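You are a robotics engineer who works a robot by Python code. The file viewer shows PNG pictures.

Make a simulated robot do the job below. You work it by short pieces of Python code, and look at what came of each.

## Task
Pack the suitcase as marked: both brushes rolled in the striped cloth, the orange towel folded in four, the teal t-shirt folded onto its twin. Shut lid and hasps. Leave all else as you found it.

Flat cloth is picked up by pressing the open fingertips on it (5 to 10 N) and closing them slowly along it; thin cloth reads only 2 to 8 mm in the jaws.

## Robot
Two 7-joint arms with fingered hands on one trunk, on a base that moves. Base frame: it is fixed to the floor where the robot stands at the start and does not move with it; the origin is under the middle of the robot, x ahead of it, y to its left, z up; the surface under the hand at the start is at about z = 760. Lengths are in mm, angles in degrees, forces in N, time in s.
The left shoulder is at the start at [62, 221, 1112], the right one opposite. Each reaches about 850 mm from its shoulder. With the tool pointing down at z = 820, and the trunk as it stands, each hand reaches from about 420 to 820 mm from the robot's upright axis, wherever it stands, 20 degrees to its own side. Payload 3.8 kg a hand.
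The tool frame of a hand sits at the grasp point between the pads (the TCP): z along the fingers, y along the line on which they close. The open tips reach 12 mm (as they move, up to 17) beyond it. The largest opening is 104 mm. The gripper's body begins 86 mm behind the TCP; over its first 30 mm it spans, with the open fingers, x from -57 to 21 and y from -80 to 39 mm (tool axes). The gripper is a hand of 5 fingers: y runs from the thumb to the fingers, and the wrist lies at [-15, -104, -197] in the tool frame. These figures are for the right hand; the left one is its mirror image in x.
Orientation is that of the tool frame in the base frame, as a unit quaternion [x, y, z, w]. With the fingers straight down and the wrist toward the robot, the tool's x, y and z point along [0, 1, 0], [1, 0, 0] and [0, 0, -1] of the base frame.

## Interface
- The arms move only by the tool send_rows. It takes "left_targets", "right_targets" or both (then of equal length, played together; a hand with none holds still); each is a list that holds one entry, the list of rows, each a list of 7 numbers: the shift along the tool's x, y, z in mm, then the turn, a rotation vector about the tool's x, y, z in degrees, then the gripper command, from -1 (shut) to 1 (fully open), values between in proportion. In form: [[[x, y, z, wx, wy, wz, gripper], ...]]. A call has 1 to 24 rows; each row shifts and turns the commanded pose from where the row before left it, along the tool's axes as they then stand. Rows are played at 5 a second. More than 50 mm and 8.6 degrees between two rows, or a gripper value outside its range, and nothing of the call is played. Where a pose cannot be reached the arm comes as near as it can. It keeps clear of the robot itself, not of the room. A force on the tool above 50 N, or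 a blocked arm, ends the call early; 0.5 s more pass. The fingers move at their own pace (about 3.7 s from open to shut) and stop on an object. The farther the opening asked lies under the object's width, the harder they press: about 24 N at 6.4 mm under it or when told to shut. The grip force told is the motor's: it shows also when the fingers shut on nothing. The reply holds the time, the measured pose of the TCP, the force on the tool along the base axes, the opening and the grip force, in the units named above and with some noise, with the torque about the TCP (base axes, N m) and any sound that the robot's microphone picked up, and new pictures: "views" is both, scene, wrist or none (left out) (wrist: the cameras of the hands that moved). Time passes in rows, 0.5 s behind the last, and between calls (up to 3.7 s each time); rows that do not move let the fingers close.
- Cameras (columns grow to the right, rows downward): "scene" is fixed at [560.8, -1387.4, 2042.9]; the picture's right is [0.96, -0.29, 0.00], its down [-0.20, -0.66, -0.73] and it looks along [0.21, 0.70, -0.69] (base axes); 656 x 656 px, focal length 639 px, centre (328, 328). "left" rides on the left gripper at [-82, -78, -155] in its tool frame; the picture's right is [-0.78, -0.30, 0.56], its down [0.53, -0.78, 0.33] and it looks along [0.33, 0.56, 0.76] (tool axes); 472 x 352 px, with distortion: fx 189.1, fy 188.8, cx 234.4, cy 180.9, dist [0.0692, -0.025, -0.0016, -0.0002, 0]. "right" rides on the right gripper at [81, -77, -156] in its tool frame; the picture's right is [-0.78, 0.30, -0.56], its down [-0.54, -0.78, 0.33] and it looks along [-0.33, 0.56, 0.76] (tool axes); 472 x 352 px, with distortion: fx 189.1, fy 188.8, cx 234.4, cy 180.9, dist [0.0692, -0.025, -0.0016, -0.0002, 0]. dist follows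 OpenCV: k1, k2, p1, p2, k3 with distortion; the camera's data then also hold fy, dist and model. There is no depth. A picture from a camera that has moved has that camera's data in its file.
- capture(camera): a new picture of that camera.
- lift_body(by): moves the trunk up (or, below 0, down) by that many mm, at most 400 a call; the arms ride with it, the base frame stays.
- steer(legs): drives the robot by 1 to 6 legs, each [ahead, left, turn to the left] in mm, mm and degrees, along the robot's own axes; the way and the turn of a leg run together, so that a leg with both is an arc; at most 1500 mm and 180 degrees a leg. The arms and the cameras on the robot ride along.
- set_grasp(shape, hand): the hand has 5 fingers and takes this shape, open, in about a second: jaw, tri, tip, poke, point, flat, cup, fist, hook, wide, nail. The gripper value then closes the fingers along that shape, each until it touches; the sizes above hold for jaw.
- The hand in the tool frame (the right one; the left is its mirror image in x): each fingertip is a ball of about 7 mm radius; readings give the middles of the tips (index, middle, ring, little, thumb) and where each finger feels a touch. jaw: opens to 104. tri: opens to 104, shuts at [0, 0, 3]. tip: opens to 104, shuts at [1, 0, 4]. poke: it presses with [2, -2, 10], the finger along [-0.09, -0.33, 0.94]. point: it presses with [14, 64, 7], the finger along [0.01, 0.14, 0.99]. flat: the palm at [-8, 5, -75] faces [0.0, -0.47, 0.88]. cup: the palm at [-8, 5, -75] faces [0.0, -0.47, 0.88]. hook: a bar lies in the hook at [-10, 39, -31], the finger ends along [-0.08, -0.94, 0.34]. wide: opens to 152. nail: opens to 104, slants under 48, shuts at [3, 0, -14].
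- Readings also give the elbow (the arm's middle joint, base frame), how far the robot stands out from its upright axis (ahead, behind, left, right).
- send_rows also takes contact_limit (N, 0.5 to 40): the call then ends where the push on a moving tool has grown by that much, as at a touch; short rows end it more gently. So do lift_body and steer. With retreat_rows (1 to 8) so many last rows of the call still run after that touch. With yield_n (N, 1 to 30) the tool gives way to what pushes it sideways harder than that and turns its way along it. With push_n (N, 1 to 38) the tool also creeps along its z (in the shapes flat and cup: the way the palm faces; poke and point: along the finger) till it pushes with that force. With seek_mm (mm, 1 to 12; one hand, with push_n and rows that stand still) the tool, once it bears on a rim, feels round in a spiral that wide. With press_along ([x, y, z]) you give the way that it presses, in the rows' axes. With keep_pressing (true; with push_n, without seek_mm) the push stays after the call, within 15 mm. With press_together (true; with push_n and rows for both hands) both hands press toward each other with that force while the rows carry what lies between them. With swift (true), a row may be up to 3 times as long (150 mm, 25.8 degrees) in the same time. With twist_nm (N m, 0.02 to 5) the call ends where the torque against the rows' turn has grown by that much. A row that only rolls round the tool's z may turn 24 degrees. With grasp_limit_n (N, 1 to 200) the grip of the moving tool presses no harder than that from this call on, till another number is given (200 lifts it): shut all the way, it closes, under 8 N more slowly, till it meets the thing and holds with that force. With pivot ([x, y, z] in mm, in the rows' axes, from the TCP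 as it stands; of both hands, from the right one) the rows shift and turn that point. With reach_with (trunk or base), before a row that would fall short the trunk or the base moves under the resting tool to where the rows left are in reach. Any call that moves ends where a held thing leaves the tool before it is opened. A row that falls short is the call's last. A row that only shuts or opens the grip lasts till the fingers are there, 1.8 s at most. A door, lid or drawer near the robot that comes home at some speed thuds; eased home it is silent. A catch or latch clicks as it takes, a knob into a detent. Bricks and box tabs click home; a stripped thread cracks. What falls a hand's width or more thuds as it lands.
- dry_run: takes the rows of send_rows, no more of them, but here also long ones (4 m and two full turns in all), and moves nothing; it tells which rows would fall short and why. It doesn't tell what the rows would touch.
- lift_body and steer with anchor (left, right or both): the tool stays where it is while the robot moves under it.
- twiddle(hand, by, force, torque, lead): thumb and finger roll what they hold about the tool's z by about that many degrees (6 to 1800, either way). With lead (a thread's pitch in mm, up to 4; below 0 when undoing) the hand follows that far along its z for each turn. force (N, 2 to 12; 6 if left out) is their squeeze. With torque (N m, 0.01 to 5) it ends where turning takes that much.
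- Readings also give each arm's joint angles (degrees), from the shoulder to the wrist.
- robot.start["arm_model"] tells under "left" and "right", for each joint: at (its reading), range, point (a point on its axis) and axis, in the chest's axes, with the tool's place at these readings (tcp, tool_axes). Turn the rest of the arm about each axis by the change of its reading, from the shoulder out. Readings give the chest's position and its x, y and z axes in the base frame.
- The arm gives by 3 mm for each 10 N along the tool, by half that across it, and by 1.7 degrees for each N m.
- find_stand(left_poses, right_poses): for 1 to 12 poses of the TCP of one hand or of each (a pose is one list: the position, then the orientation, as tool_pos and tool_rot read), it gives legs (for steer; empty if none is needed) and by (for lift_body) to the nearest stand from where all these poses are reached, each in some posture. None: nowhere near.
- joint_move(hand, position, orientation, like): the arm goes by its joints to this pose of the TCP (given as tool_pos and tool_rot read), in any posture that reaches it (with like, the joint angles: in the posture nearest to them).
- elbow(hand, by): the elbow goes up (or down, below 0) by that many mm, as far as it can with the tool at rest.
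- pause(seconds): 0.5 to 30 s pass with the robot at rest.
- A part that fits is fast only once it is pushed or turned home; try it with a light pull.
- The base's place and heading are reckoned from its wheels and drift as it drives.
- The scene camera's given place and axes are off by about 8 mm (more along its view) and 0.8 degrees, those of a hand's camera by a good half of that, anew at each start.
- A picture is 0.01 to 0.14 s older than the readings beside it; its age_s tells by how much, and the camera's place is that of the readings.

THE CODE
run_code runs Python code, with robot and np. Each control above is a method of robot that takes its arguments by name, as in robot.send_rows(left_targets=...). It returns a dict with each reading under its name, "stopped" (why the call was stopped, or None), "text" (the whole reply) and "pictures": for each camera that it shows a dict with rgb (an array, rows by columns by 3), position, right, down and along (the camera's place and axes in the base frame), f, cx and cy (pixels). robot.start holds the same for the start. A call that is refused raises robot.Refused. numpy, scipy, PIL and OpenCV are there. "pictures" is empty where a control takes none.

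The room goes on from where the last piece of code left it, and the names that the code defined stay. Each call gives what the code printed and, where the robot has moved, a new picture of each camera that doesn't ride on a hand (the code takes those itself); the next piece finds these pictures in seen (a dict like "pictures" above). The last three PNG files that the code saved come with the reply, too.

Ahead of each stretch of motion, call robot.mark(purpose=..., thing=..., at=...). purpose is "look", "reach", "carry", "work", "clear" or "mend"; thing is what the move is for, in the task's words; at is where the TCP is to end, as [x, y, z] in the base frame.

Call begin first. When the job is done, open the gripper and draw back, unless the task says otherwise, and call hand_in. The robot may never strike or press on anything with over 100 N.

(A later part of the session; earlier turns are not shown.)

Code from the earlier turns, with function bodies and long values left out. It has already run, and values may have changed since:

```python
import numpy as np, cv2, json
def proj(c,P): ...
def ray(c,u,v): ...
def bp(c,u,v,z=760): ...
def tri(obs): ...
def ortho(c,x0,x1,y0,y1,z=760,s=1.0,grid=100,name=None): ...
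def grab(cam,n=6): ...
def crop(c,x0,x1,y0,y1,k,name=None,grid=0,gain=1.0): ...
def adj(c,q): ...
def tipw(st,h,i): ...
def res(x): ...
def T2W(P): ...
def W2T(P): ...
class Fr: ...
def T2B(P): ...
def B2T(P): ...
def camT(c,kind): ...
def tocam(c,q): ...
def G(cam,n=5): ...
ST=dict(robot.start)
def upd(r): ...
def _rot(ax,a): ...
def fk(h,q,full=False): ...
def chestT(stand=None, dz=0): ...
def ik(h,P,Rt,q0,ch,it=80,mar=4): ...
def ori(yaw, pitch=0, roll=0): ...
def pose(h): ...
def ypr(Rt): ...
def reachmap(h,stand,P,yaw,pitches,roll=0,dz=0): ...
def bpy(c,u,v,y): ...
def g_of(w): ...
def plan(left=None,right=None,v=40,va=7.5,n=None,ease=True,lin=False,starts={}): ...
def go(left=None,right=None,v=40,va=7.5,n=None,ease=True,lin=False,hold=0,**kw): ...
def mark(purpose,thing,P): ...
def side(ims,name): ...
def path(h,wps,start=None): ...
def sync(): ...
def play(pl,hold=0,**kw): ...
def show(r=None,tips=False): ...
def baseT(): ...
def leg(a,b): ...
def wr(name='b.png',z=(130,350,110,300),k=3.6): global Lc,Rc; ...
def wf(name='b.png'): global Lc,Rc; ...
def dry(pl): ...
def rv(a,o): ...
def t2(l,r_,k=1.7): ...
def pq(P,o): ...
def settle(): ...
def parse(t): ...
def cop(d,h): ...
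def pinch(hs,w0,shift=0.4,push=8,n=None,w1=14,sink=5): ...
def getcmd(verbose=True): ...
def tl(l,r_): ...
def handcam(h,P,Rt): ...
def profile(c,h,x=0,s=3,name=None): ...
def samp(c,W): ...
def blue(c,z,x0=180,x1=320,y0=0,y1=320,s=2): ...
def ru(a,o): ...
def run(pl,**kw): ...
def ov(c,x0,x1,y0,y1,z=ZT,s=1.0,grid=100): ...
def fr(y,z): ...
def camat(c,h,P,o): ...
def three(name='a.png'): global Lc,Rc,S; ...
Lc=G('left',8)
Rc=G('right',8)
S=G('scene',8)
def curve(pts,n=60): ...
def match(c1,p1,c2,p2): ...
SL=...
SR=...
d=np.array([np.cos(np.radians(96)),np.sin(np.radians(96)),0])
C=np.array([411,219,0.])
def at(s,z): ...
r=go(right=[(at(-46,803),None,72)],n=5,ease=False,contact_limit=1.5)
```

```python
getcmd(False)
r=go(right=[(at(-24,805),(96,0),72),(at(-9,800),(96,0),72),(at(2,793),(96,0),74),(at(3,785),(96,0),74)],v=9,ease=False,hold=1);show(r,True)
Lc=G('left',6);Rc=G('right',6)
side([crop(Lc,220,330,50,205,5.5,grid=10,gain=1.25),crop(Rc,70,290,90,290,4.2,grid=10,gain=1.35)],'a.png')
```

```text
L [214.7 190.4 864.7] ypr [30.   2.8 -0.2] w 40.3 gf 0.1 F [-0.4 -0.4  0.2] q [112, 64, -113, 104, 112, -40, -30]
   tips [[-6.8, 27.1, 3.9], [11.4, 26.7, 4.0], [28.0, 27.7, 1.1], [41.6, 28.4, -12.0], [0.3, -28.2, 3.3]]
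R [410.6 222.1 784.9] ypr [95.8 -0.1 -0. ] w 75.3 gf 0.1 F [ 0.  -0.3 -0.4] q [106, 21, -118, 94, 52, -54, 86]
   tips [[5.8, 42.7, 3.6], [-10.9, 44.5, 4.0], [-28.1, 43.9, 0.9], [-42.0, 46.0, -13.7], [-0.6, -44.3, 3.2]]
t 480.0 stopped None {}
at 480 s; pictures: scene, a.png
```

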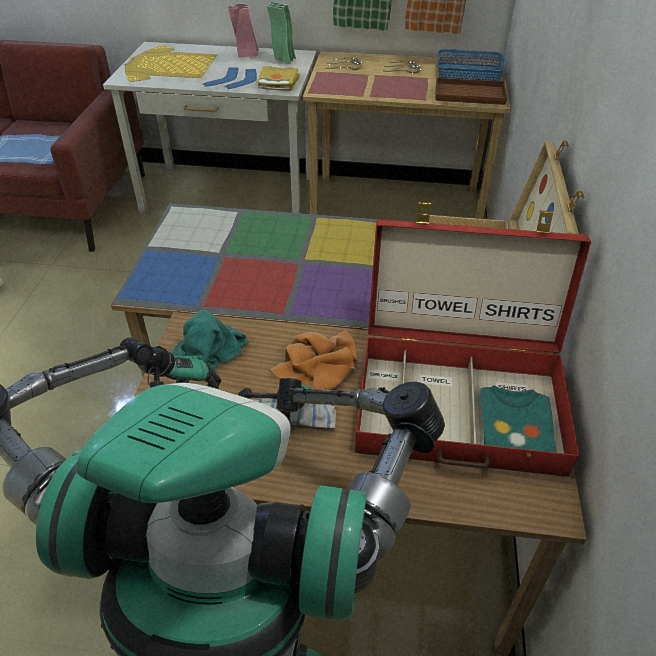

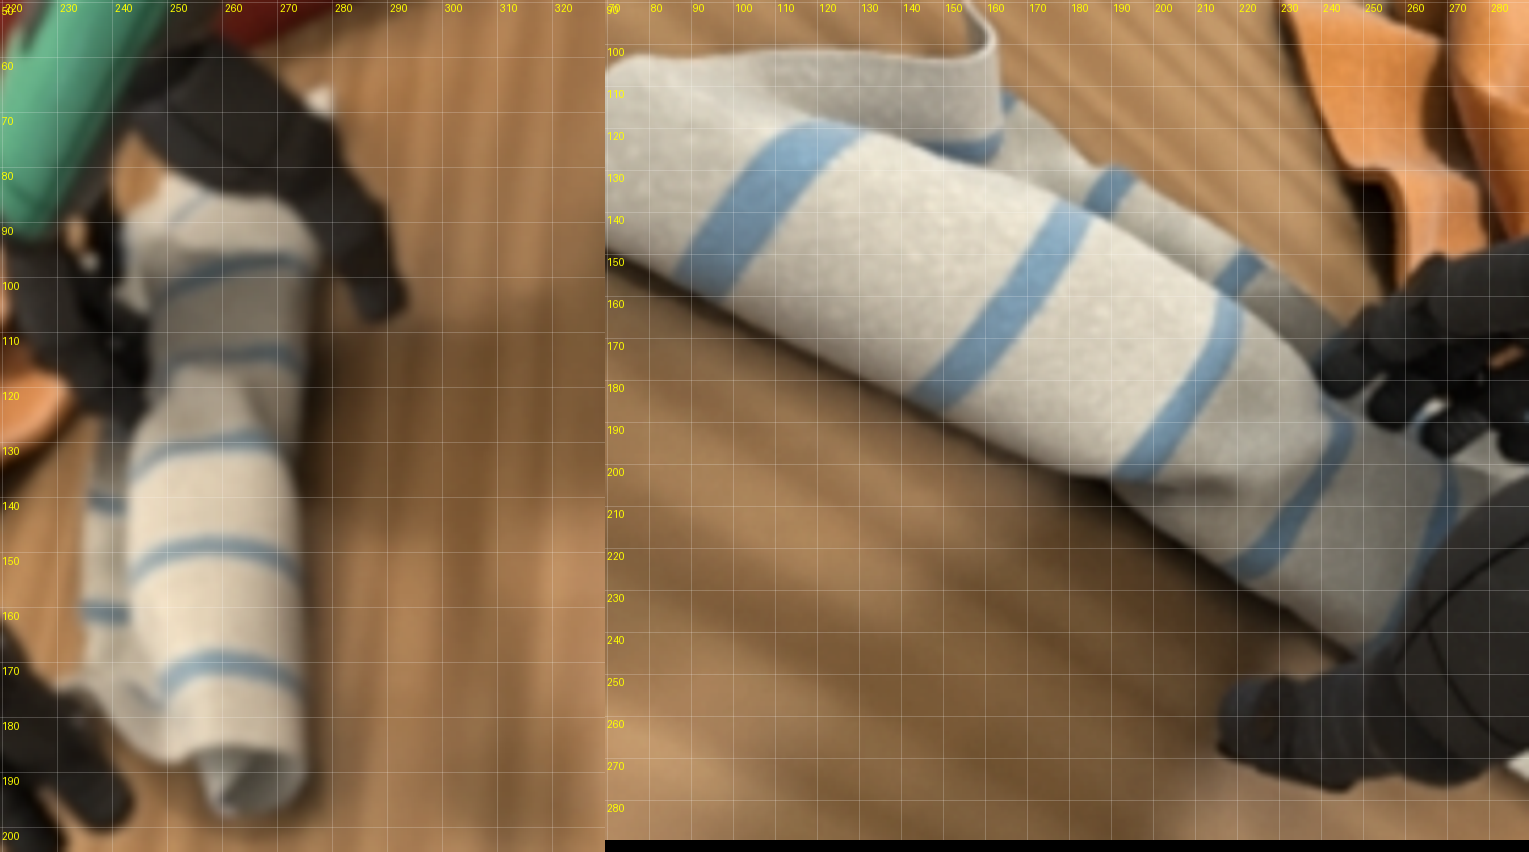

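```python
SL={'S1':[(249,176),(254,171),(260,169),(267,171),(274,175)],'S2':[(244,154),(250,150),(258,149),(267,150),(274,154)],'S3':[(244,135),(250,131),(258,130),(266,129),(272,133)],'S4':[(248,118),(252,115),(262,114),(270,114),(274,118)],'S5':[(248,104),(255,100),(265,98),(274,98)],'C2':[(235,160),(242,162)],'C3':[(236,140),(242,142)]}
SR={'S1':[(92,158),(102,140),(113,125),(125,119)],'S2':[(147,185),(160,167),(172,150),(182,138)],'S3':[(195,203),(205,188),(215,173),(218,161)],'S4':[(222,226),(230,215),(238,202),(245,191),(241,186)],'S5':[(255,242),(262,228),(268,212),(270,203)],'C2':[(187,139),(193,130)],'C3':[(217,157),(224,150)]}
for k in SL: print(k,match(Lc,SL[k],Rc,SR[k]))
print(bp(Lc,265,196,766),bp(Rc,147,187,772),bp(Rc,222,227,772))
```

```text
S1 [([292.0, 224.0, 800.0], 2.1), ([295.0, 213.0, 809.0], 0.0), ([295.0, 202.0, 812.0], 0.1), ([295.0, 195.0, 804.0], 0.1), ([294.0, 190.0, 791.0], 0.1)]
S2 [([330.0, 238.0, 805.0], 0.3), ([330.0, 224.0, 811.0], 0.1), ([331.0, 212.0, 809.0], 0.1), ([332.0, 201.0, 801.0], 0.2), ([332.0, 196.0, 786.0], 0.2)]
S3 [([364.0, 242.0, 808.0], 0.7), ([365.0, 229.0, 812.0], 0.1), ([368.0, 218.0, 807.0], 0.0), ([368.0, 205.0, 804.0], 0.0), ([371.0, 203.0, 787.0], 0.1)]
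S4 [([392.0, 234.0, 812.0], 2.6), ([390.0, 225.0, 819.0], 0.0), ([399.0, 216.0, 805.0], 0.2), ([400.0, 205.0, 799.0], 0.1), ([407.0, 207.0, 780.0], 0.1)]
S5 [([435.0, 248.0, 802.0], 1.3), ([430.0, 230.0, 810.0], 0.1), ([434.0, 216.0, 803.0], 0.0), ([440.0, 205.0, 791.0], 0.0)]
C2 [([331.0, 266.0, 790.0], 0.5), ([332.0, 260.0, 779.0], 0.0)]
C3 [([366.0, 265.0, 798.0], 0.4), ([365.0, 258.0, 790.0], 0.0)]
[271.8 214.3 766. ] [332.8 197.1 772. ] [410.5 206.  772. ]
at 480 s; pictures: none, as the robot has not moved
```

```python
r=go(right=[(at(9,785),(96,0),54)],n=4,ease=False,grasp_limit_n=10)
r=go(right=[(None,None,0)],n=1,hold=3,grasp_limit_n=10);show(r,True)
Lc=G('left',4);Rc=G('right',4)
side([crop(Lc,220,330,50,205,5.5,grid=10,gain=1.25),crop(Rc,50,290,80,290,4.0,grid=10,gain=1.35)],'a.png')
```

```text
L [214.7 190.4 864.8] ypr [30.   2.8 -0.2] w 40.3 gf 0.1 F [-0.3 -0.3  0.2] q [112, 64, -113, 104, 112, -40, -30]
   tips [[-6.8, 27.1, 3.9], [11.4, 26.7, 4.0], [28.0, 27.7, 1.1], [41.6, 28.4, -12.0], [0.3, -28.2, 3.3]]
R [409.5 228.1 785.8] ypr [95.8 -0.1 -0. ] w 31.6 gf 4.7 F [-0.  -0.2  1.1] q [106, 20, -117, 93, 52, -53, 85]
   tips [[5.8, 9.1, 4.6], [-11.2, 10.0, 4.5], [-27.5, 8.9, 0.8], [-42.8, 3.8, -12.0], [3.2, -46.2, 2.6]]
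t 484.9 stopped None {'left_mean force': [-0.44, -0.24, 0.15], 'right_mean force': [-0.03, -0.25, 0.37], 'right_touch': [None, None, None, None, [-1.0, -39.0, 1.9]]}
at 486 s; pictures: scene, a.png
```

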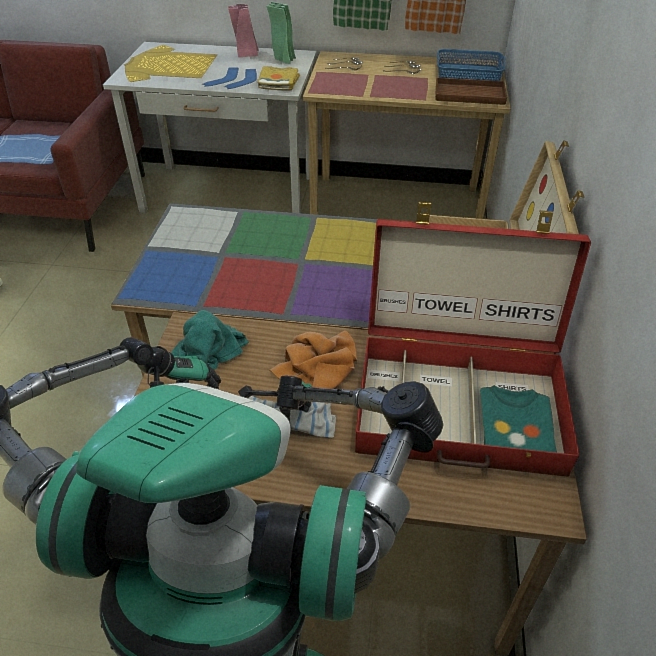

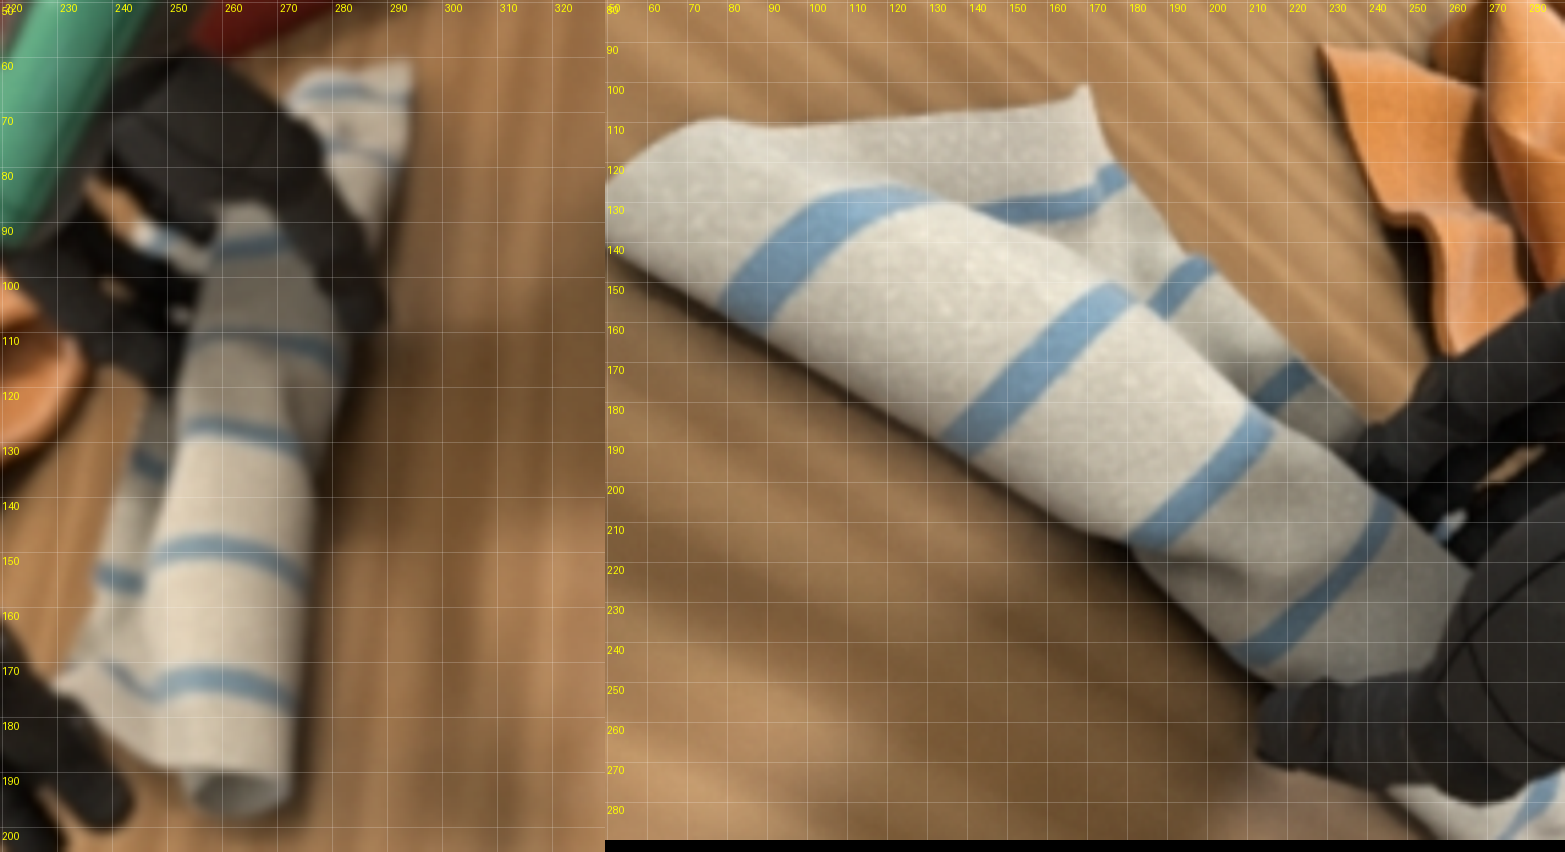

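```python
r=go(right=[(at(-3,785),(94,0),0)],n=3,ease=False,hold=3,grasp_limit_n=16);show(r,True)
Lc=G('left',3);Rc=G('right',3)
side([crop(Lc,220,330,50,205,5.5,grid=10,gain=1.25),crop(Rc,50,290,80,290,4.0,grid=10,gain=1.35)],'a.png')
```

```text
L [214.7 190.4 864.8] ypr [30.   2.8 -0.2] w 40.3 gf 0.0 F [-0.4 -0.4  0.1] q [112, 64, -113, 104, 112, -40, -30]
   tips [[-6.8, 27.1, 3.9], [11.4, 26.7, 4.0], [28.0, 27.7, 1.1], [41.6, 28.4, -12.0], [0.3, -28.2, 3.3]]
R [411.3 215.8 786. ] ypr [94.2 -0.   0. ] w 31.9 gf 7.7 F [-0.3  0.4  0.9] q [106, 21, -117, 96, 51, -56, 88]
   tips [[5.2, 9.6, 5.1], [-12.3, 10.3, 5.1], [-26.9, 8.9, 0.2], [-42.8, 3.8, -12.0], [3.2, -46.2, 2.6]]
t 487.2 stopped None {'left_mean force': [-0.48, -0.28, 0.18], 'right_mean force': [-0.02, 0.24, 0.89], 'right_touch': [None, None, None, None, [-0.1, -39.3, 1.2]]}
at 487 s; pictures: scene, a.png
```

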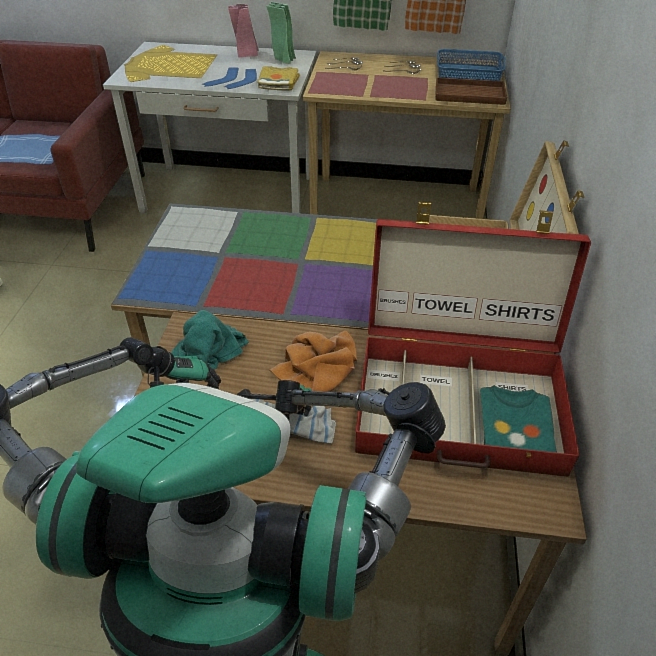

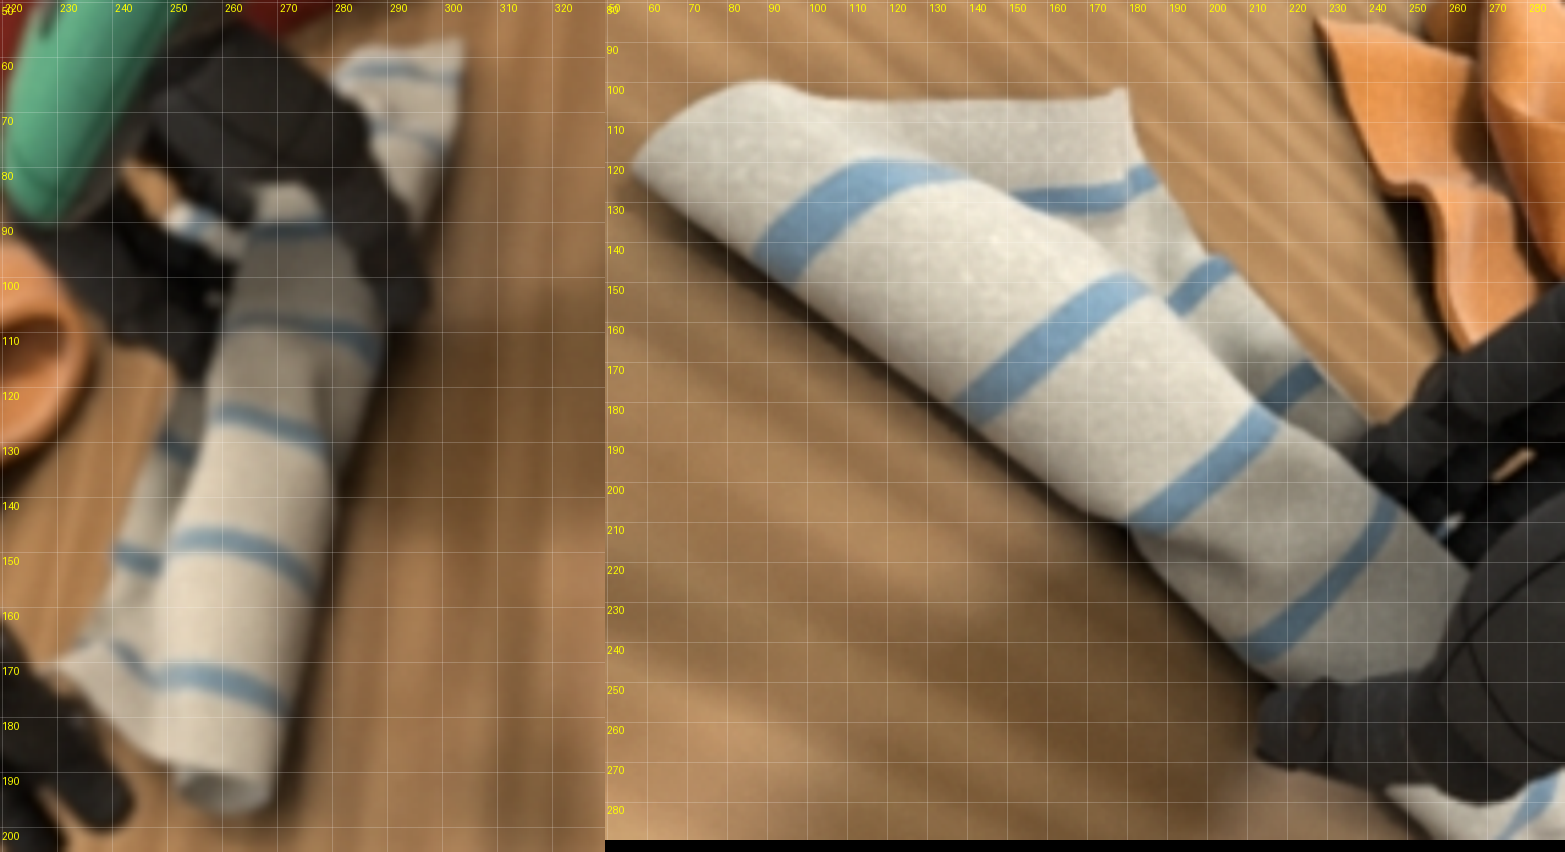

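```python
Lc=G('left',5);Rc=G('right',5);S=G('scene',6)
side([ortho(Lc,240,560,120,320,775,2.4,20),ortho(Rc,240,560,120,320,775,2.4,20)],'a.png')
ortho(S,240,760,100,500,775,2,20,'b.png')
for yw in (185,192):
    pl=plan(right=[((413,220,830),(97,0),0),((440,240,890),(120,3),0),((550,295,905),(165,8),0),((632,325,895),(yw,12),0),((634,327,810),(yw,12),0)],v=35,va=8)
    print(yw,len(pl['right']['rows']),dry(pl)[:300])
```

```text
185 16 right hand would fall short: row 12, 13, 14, 15, 16 (row 12: the arm is stretched; short by 10.0 mm and 2.0 degrees; the last pose is in reach with the trunk moved by -150.0 mm; with reach_with the robot looks for a place from which the rows are in reach)
192 17 right hand would fall short: row 13, 14, 15, 16, 17 (row 13: the arm is stretched; short by 28.0 mm and 7.0 degrees; the last pose is in reach with the trunk moved by -150.0 mm; with reach_with the robot looks for a place from which the rows are in reach)
at 487 s; pictures: scene, a.png, b.png
```

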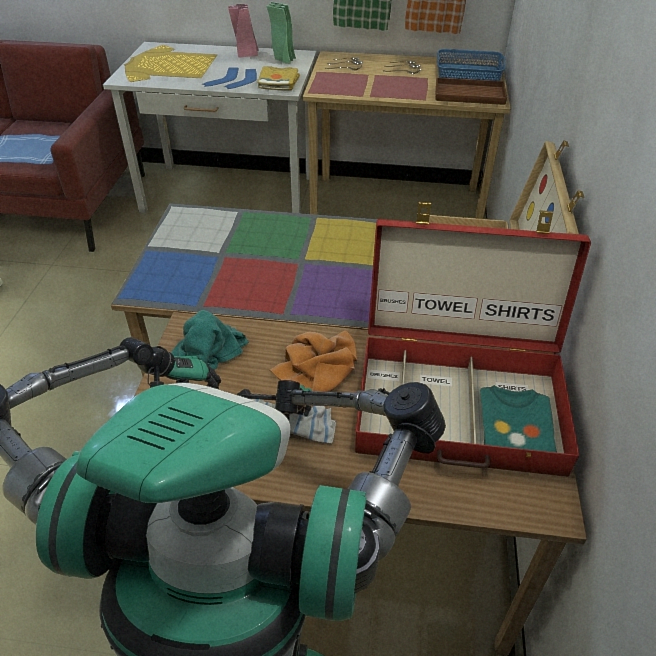

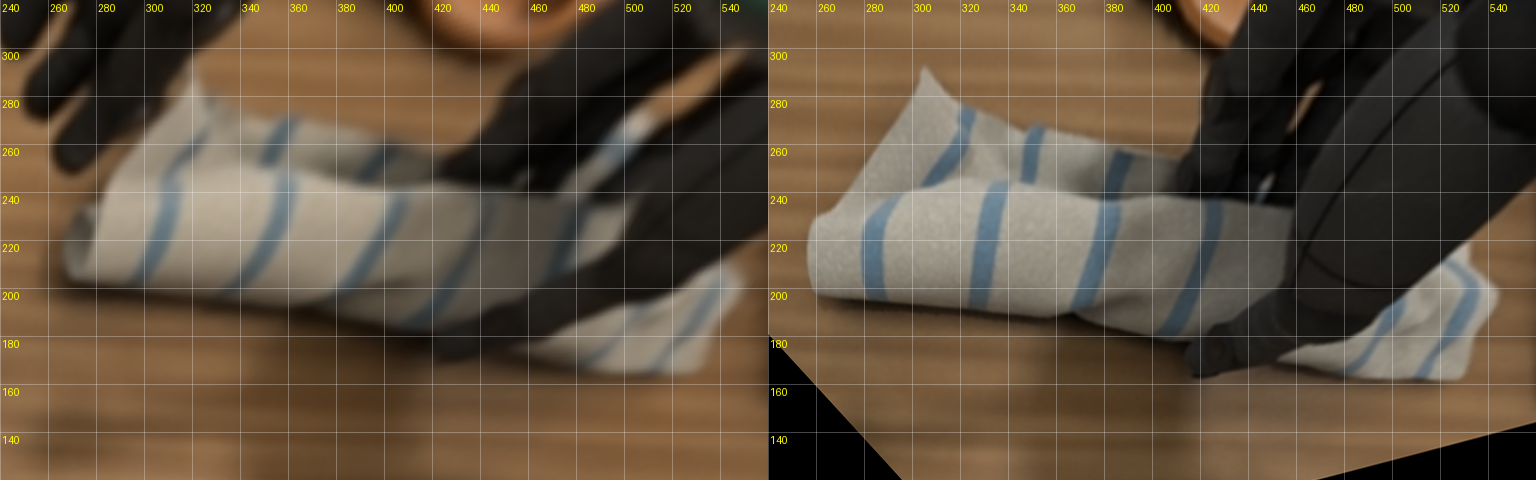

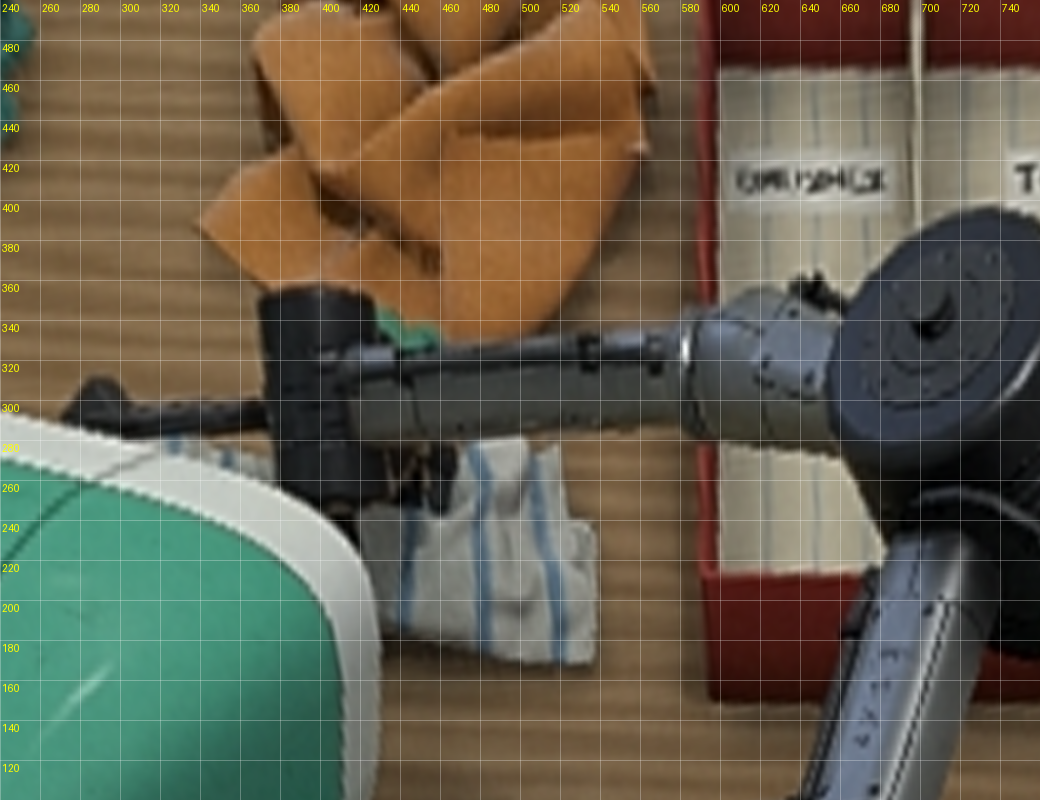

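```python
mark('carry','roll of brushes',[634,327,810])
r=upd(robot.lift_body(by=-110,anchor='both'));show(r,True)
print(B2T(ST['chest position']),ST['chest axes'],ST['stands out'],ST['trunk travel left (down, up)'])
getcmd()
yw=190
pl=plan(right=[((413,220,830),(97,0),0),((440,240,890),(120,3),0),((550,295,905),(165,8),0),((632,325,895),(yw,12),0),((634,327,810),(yw,12),0)],v=35,va=8)
print(yw,len(pl['right']['rows']),dry(pl)[:300])
```

```text
L [214.8 190.1 866. ] ypr [29.8  2.8 -0.1] w 40.6 gf 0.0 F [-0.1 -0.4  0.1] q [134, 73, -102, 114, 113, -58, -19]
   tips [[-6.8, 27.1, 3.9], [11.4, 26.7, 4.0], [28.0, 27.7, 1.1], [41.6, 28.4, -12.0], [0.3, -28.2, 3.3]]
R [411.4 215.4 786.5] ypr [94.1  0.3 -0.3] w 25.4 gf 7.6 F [0.  0.  0.1] q [128, 29, -107, 112, 63, -70, 84]
   tips [[7.0, 8.9, 5.1], [-11.4, 8.9, 6.2], [-26.9, 8.9, 0.2], [-43.8, 2.5, -12.0], [3.3, -44.5, 3.4]]
t 489.6 stopped None {'right_touch': [None, None, None, None, [0.5, -38.5, 1.2]]}
[ 390.8 -272.4  993. ] [[0.4204, 0.835, -0.3551], [-0.8932, 0.4497, 0.0], [0.1596, 0.3172, 0.9348]] [620.0, 370.0, 560.0, 400.0] [-83.0, 374.0]
left cmd [215.  191.1 864.9] [29.9  2.8 -0.2] tracked [215.  191.1 864.9] meas [214.8 190.1 866. ]
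right cmd [411.  215.7 785. ] [94. -0.  0.] tracked [411.3 216.  785. ] meas [411.4 215.4 786.5]
190 17 right hand would fall short: row 14 (row 14: the arm is stretched; short by 8.0 mm and 3.0 degrees; the last pose is in reach with the trunk moved by -50.0 mm; with reach_with the robot looks for a place from which the rows are in reach)
at 490 s; pictures: scene
```

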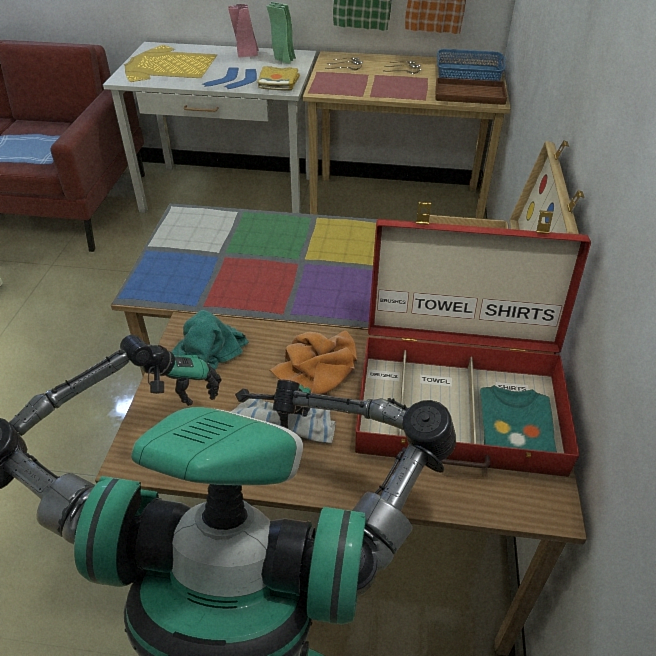

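```python
pl=plan(right=[((413,220,830),(97,0),0),((440,240,890),(120,3),0),((550,290,900),(165,6),0),((630,316,885),(186,8),0),((633,320,810),(190,12),0)],v=35,va=8)
print(dry(pl)[:200])
r=go(right=[((412,218,825),(95,0),0)],n=3,ease=False);show(r,True)
Lc=G('left',1);Rc=G('right',1);S=G('scene',1)
side([crop(Lc,220,350,30,205,4.5,gain=1.25),crop(Rc,30,290,80,320,3.2,gain=1.35),crop(S,220,350,380,460,3)],'a.png')
```

```text
every row is in reach
L [214.6 190.8 864.8] ypr [29.8  2.7 -0.2] w 40.6 gf 0.0 F [-0.2 -0.5  0.1] q [134, 73, -102, 114, 113, -58, -20]
   tips [[-6.8, 27.1, 3.9], [11.4, 26.7, 4.0], [28.0, 27.7, 1.1], [41.6, 28.4, -12.0], [0.3, -28.2, 3.3]]
R [412.4 218.4 825.3] ypr [95.   0.2  0. ] w 26.4 gf 6.9 F [-0.2 -0.3 -1.2] q [130, 30, -103, 111, 68, -71, 79]
   tips [[6.7, 8.0, 4.7], [-11.9, 8.8, 6.2], [-26.9, 8.9, 0.2], [-43.8, 2.5, -12.0], [3.3, -44.5, 3.4]]
t 490.7 stopped None {'right_touch': [None, None, None, None, [-0.1, -38.3, 1.0]]}
at 491 s; pictures: scene, a.png
```

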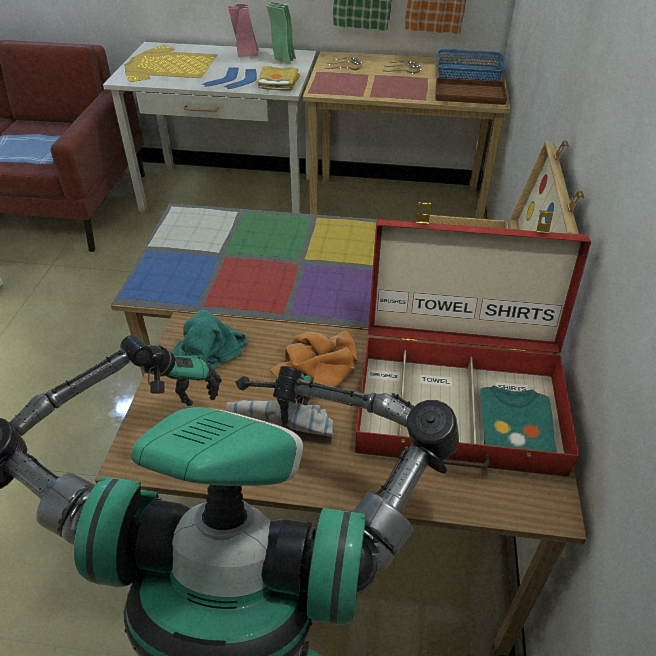

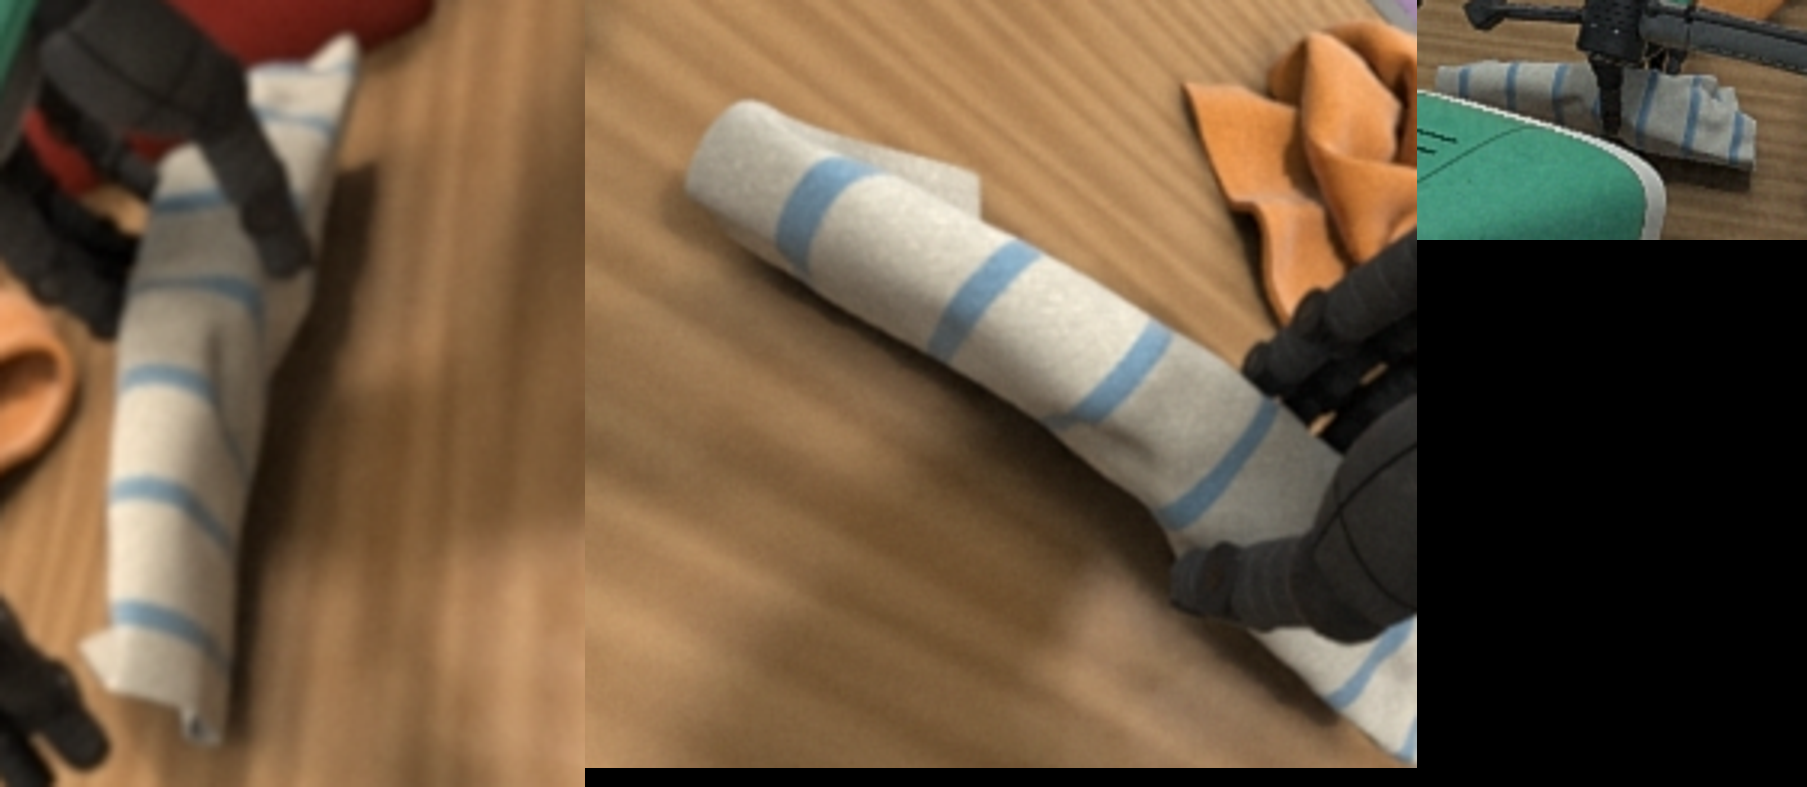

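```python
pl=plan(right=[((430,235,890),(112,2),0),((530,285,912),(155,4),0),((600,312,908),(180,5),0),((630,320,885),(186,6),0)],v=38,va=8.2)
r=run(pl);show(r,True)
Rc=G('right',1);S=G('scene',2);Lc=G('left',1)
side([crop(S,330,450,330,470,6,gain=1.2),crop(Rc,0,472,0,352,2.3,gain=1.35)],'a.png')
```

```text
!! off by right [-10.9  -2.5   6.3]
L [211.7 189.2 864.8] ypr [30.   2.9 -0.1] w 40.6 gf 0.0 F [-0.6 -0.5  0.2] q [134, 73, -102, 114, 112, -58, -20]
   tips [[-6.8, 27.1, 3.9], [11.4, 26.7, 4.0], [28.0, 27.7, 1.1], [41.6, 28.4, -12.0], [0.3, -28.2, 3.3]]
R [619.1 317.5 891.3] ypr [-172.6    8.3   -0.6] w 0.9 gf 15.9 F [-15.8  -2.9   7. ] q [116, 26, -77, 29, 126, -102, -87]
   tips [[4.8, -4.5, 2.0], [-11.2, 8.3, 7.7], [-27.3, 10.8, 0.6], [-44.6, 3.1, -11.5], [-0.7, -15.9, 0.8]]
t 493.8 stopped None {'right_touch': [None, [-12.1, 3.8, 7.1], None, None, [5.3, -16.8, -76.2]]}
at 496 s; pictures: scene, a.png
```

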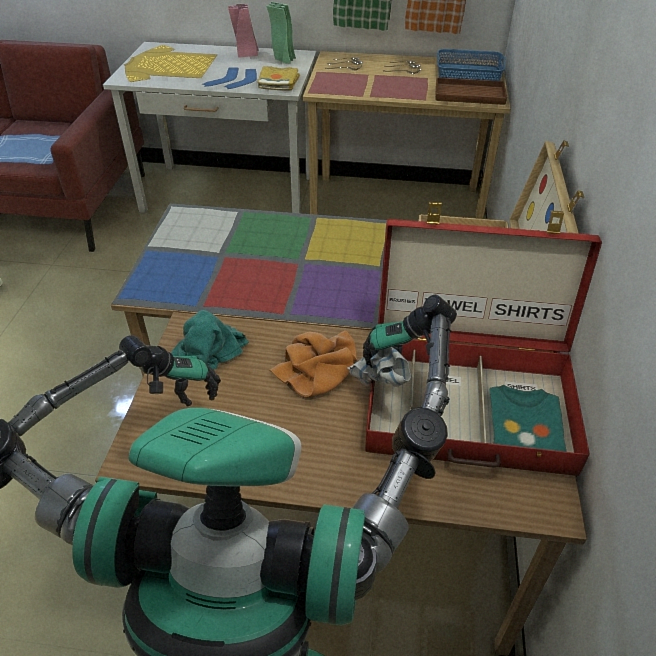

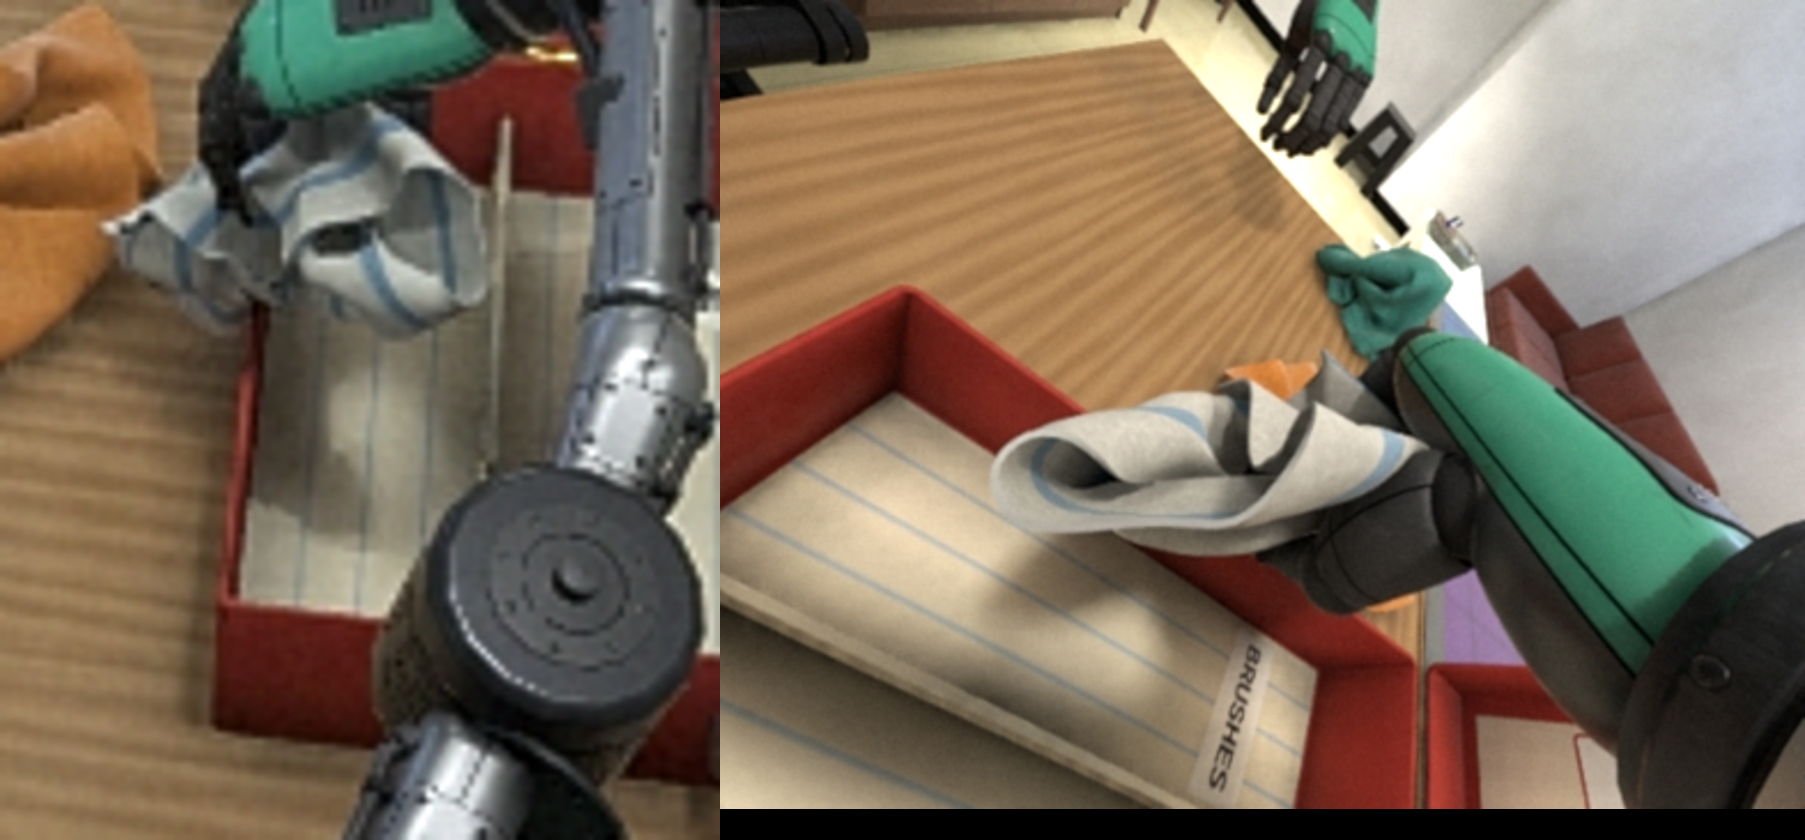

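```python
mark('mend','roll of brushes',[600,315,893])
r=go(right=[((600,315,893),(186,7),0)],n=2,ease=False,hold=1);show(r,True)
Rc=G('right',2);S=G('scene',3);Lc=G('left',2)
side([crop(S,330,430,310,430,6,gain=1.2),crop(Lc,130,330,0,160,3,gain=1.35),crop(Rc,90,380,110,320,2,gain=1.35)],'a.png')
```

```text
L [214.9 190.8 864.9] ypr [29.8  2.7 -0. ] w 40.6 gf 0.0 F [-0.4 -0.4  0.1] q [134, 73, -102, 114, 113, -58, -20]
   tips [[-6.8, 27.1, 3.9], [11.4, 26.7, 4.0], [28.0, 27.7, 1.1], [41.6, 28.4, -12.0], [0.3, -28.2, 3.3]]
R [600.8 315.1 893.6] ypr [-173.9    7.4    0.2] w 0.0 gf 7.1 F [-0.4 -0.8 -0.9] q [115, 28, -76, 37, 125, -99, -81]
   tips [[4.8, -2.7, 2.3], [-11.4, -1.3, 4.1], [-27.6, 5.2, -1.2], [-42.9, 0.7, -13.1], [-1.1, -17.3, 2.2]]
t 497.5 stopped None {}
at 498 s; pictures: scene, a.png
```

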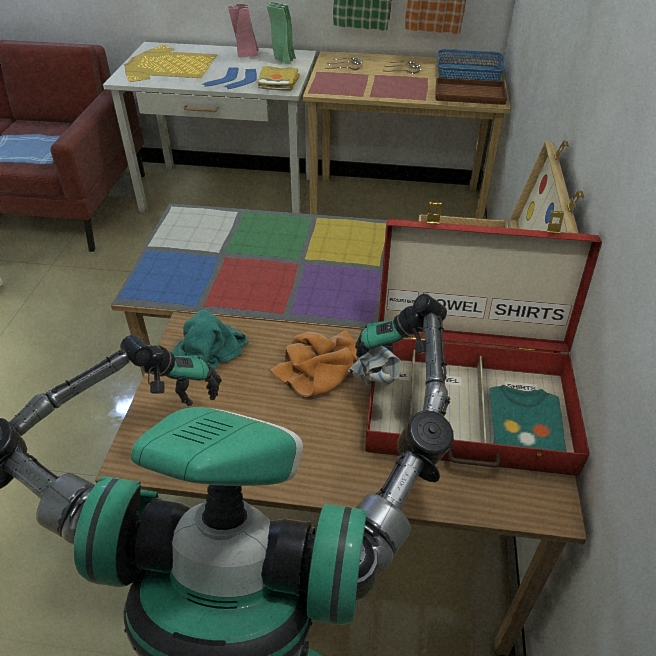

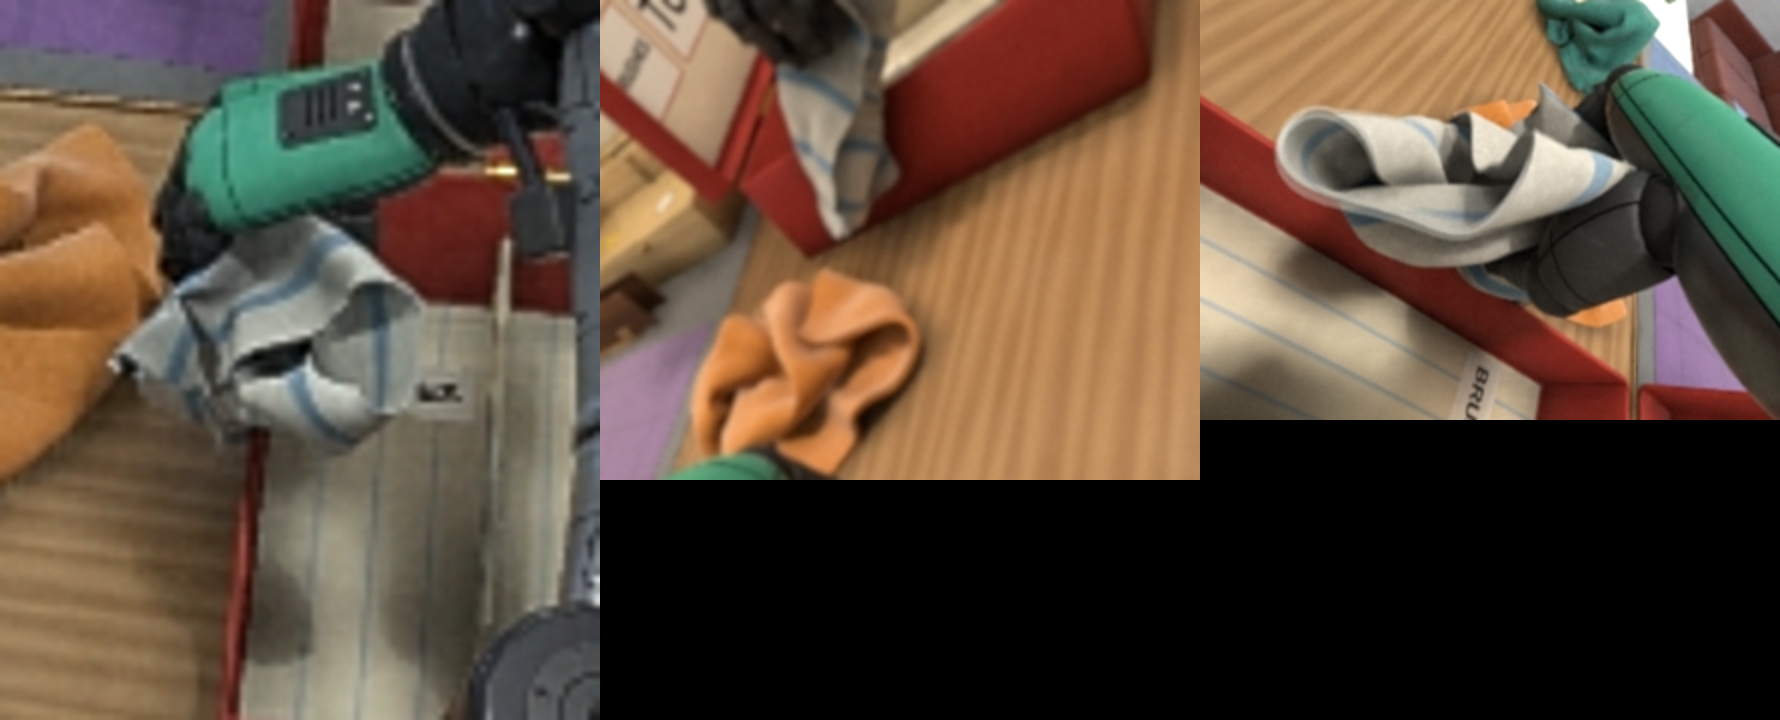

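```python
Lc=G('left',8);S=G('scene',8)
side([crop(Lc,170,260,0,110,8,gain=1.5,grid=10),crop(S,335,405,335,400,12,gain=1.5,grid=10)],'a.png')
for v in(310,330,350):
    d=ray(Lc,209.5,79.5);t=(v-Lc['position'][1])/d[1];print(Lc['position']+t*d)
print(bp(Lc,209.5,79.5,764),bp(Lc,200,86,762),bp(Lc,313,28,762))
print(bp(S,366,451,762),bp(S,581,473,762))
```

```text
[474.1 310.  851.6]
[499.3 330.  837.1]
[524.5 350.  822.7]
[626.8 431.2 764. ] [623.8 470.5 762. ] [614.3 154.9 762. ]
[620.8 165.5 762. ] [1130.1  171.3  762. ]
at 498 s; pictures: a.png
```

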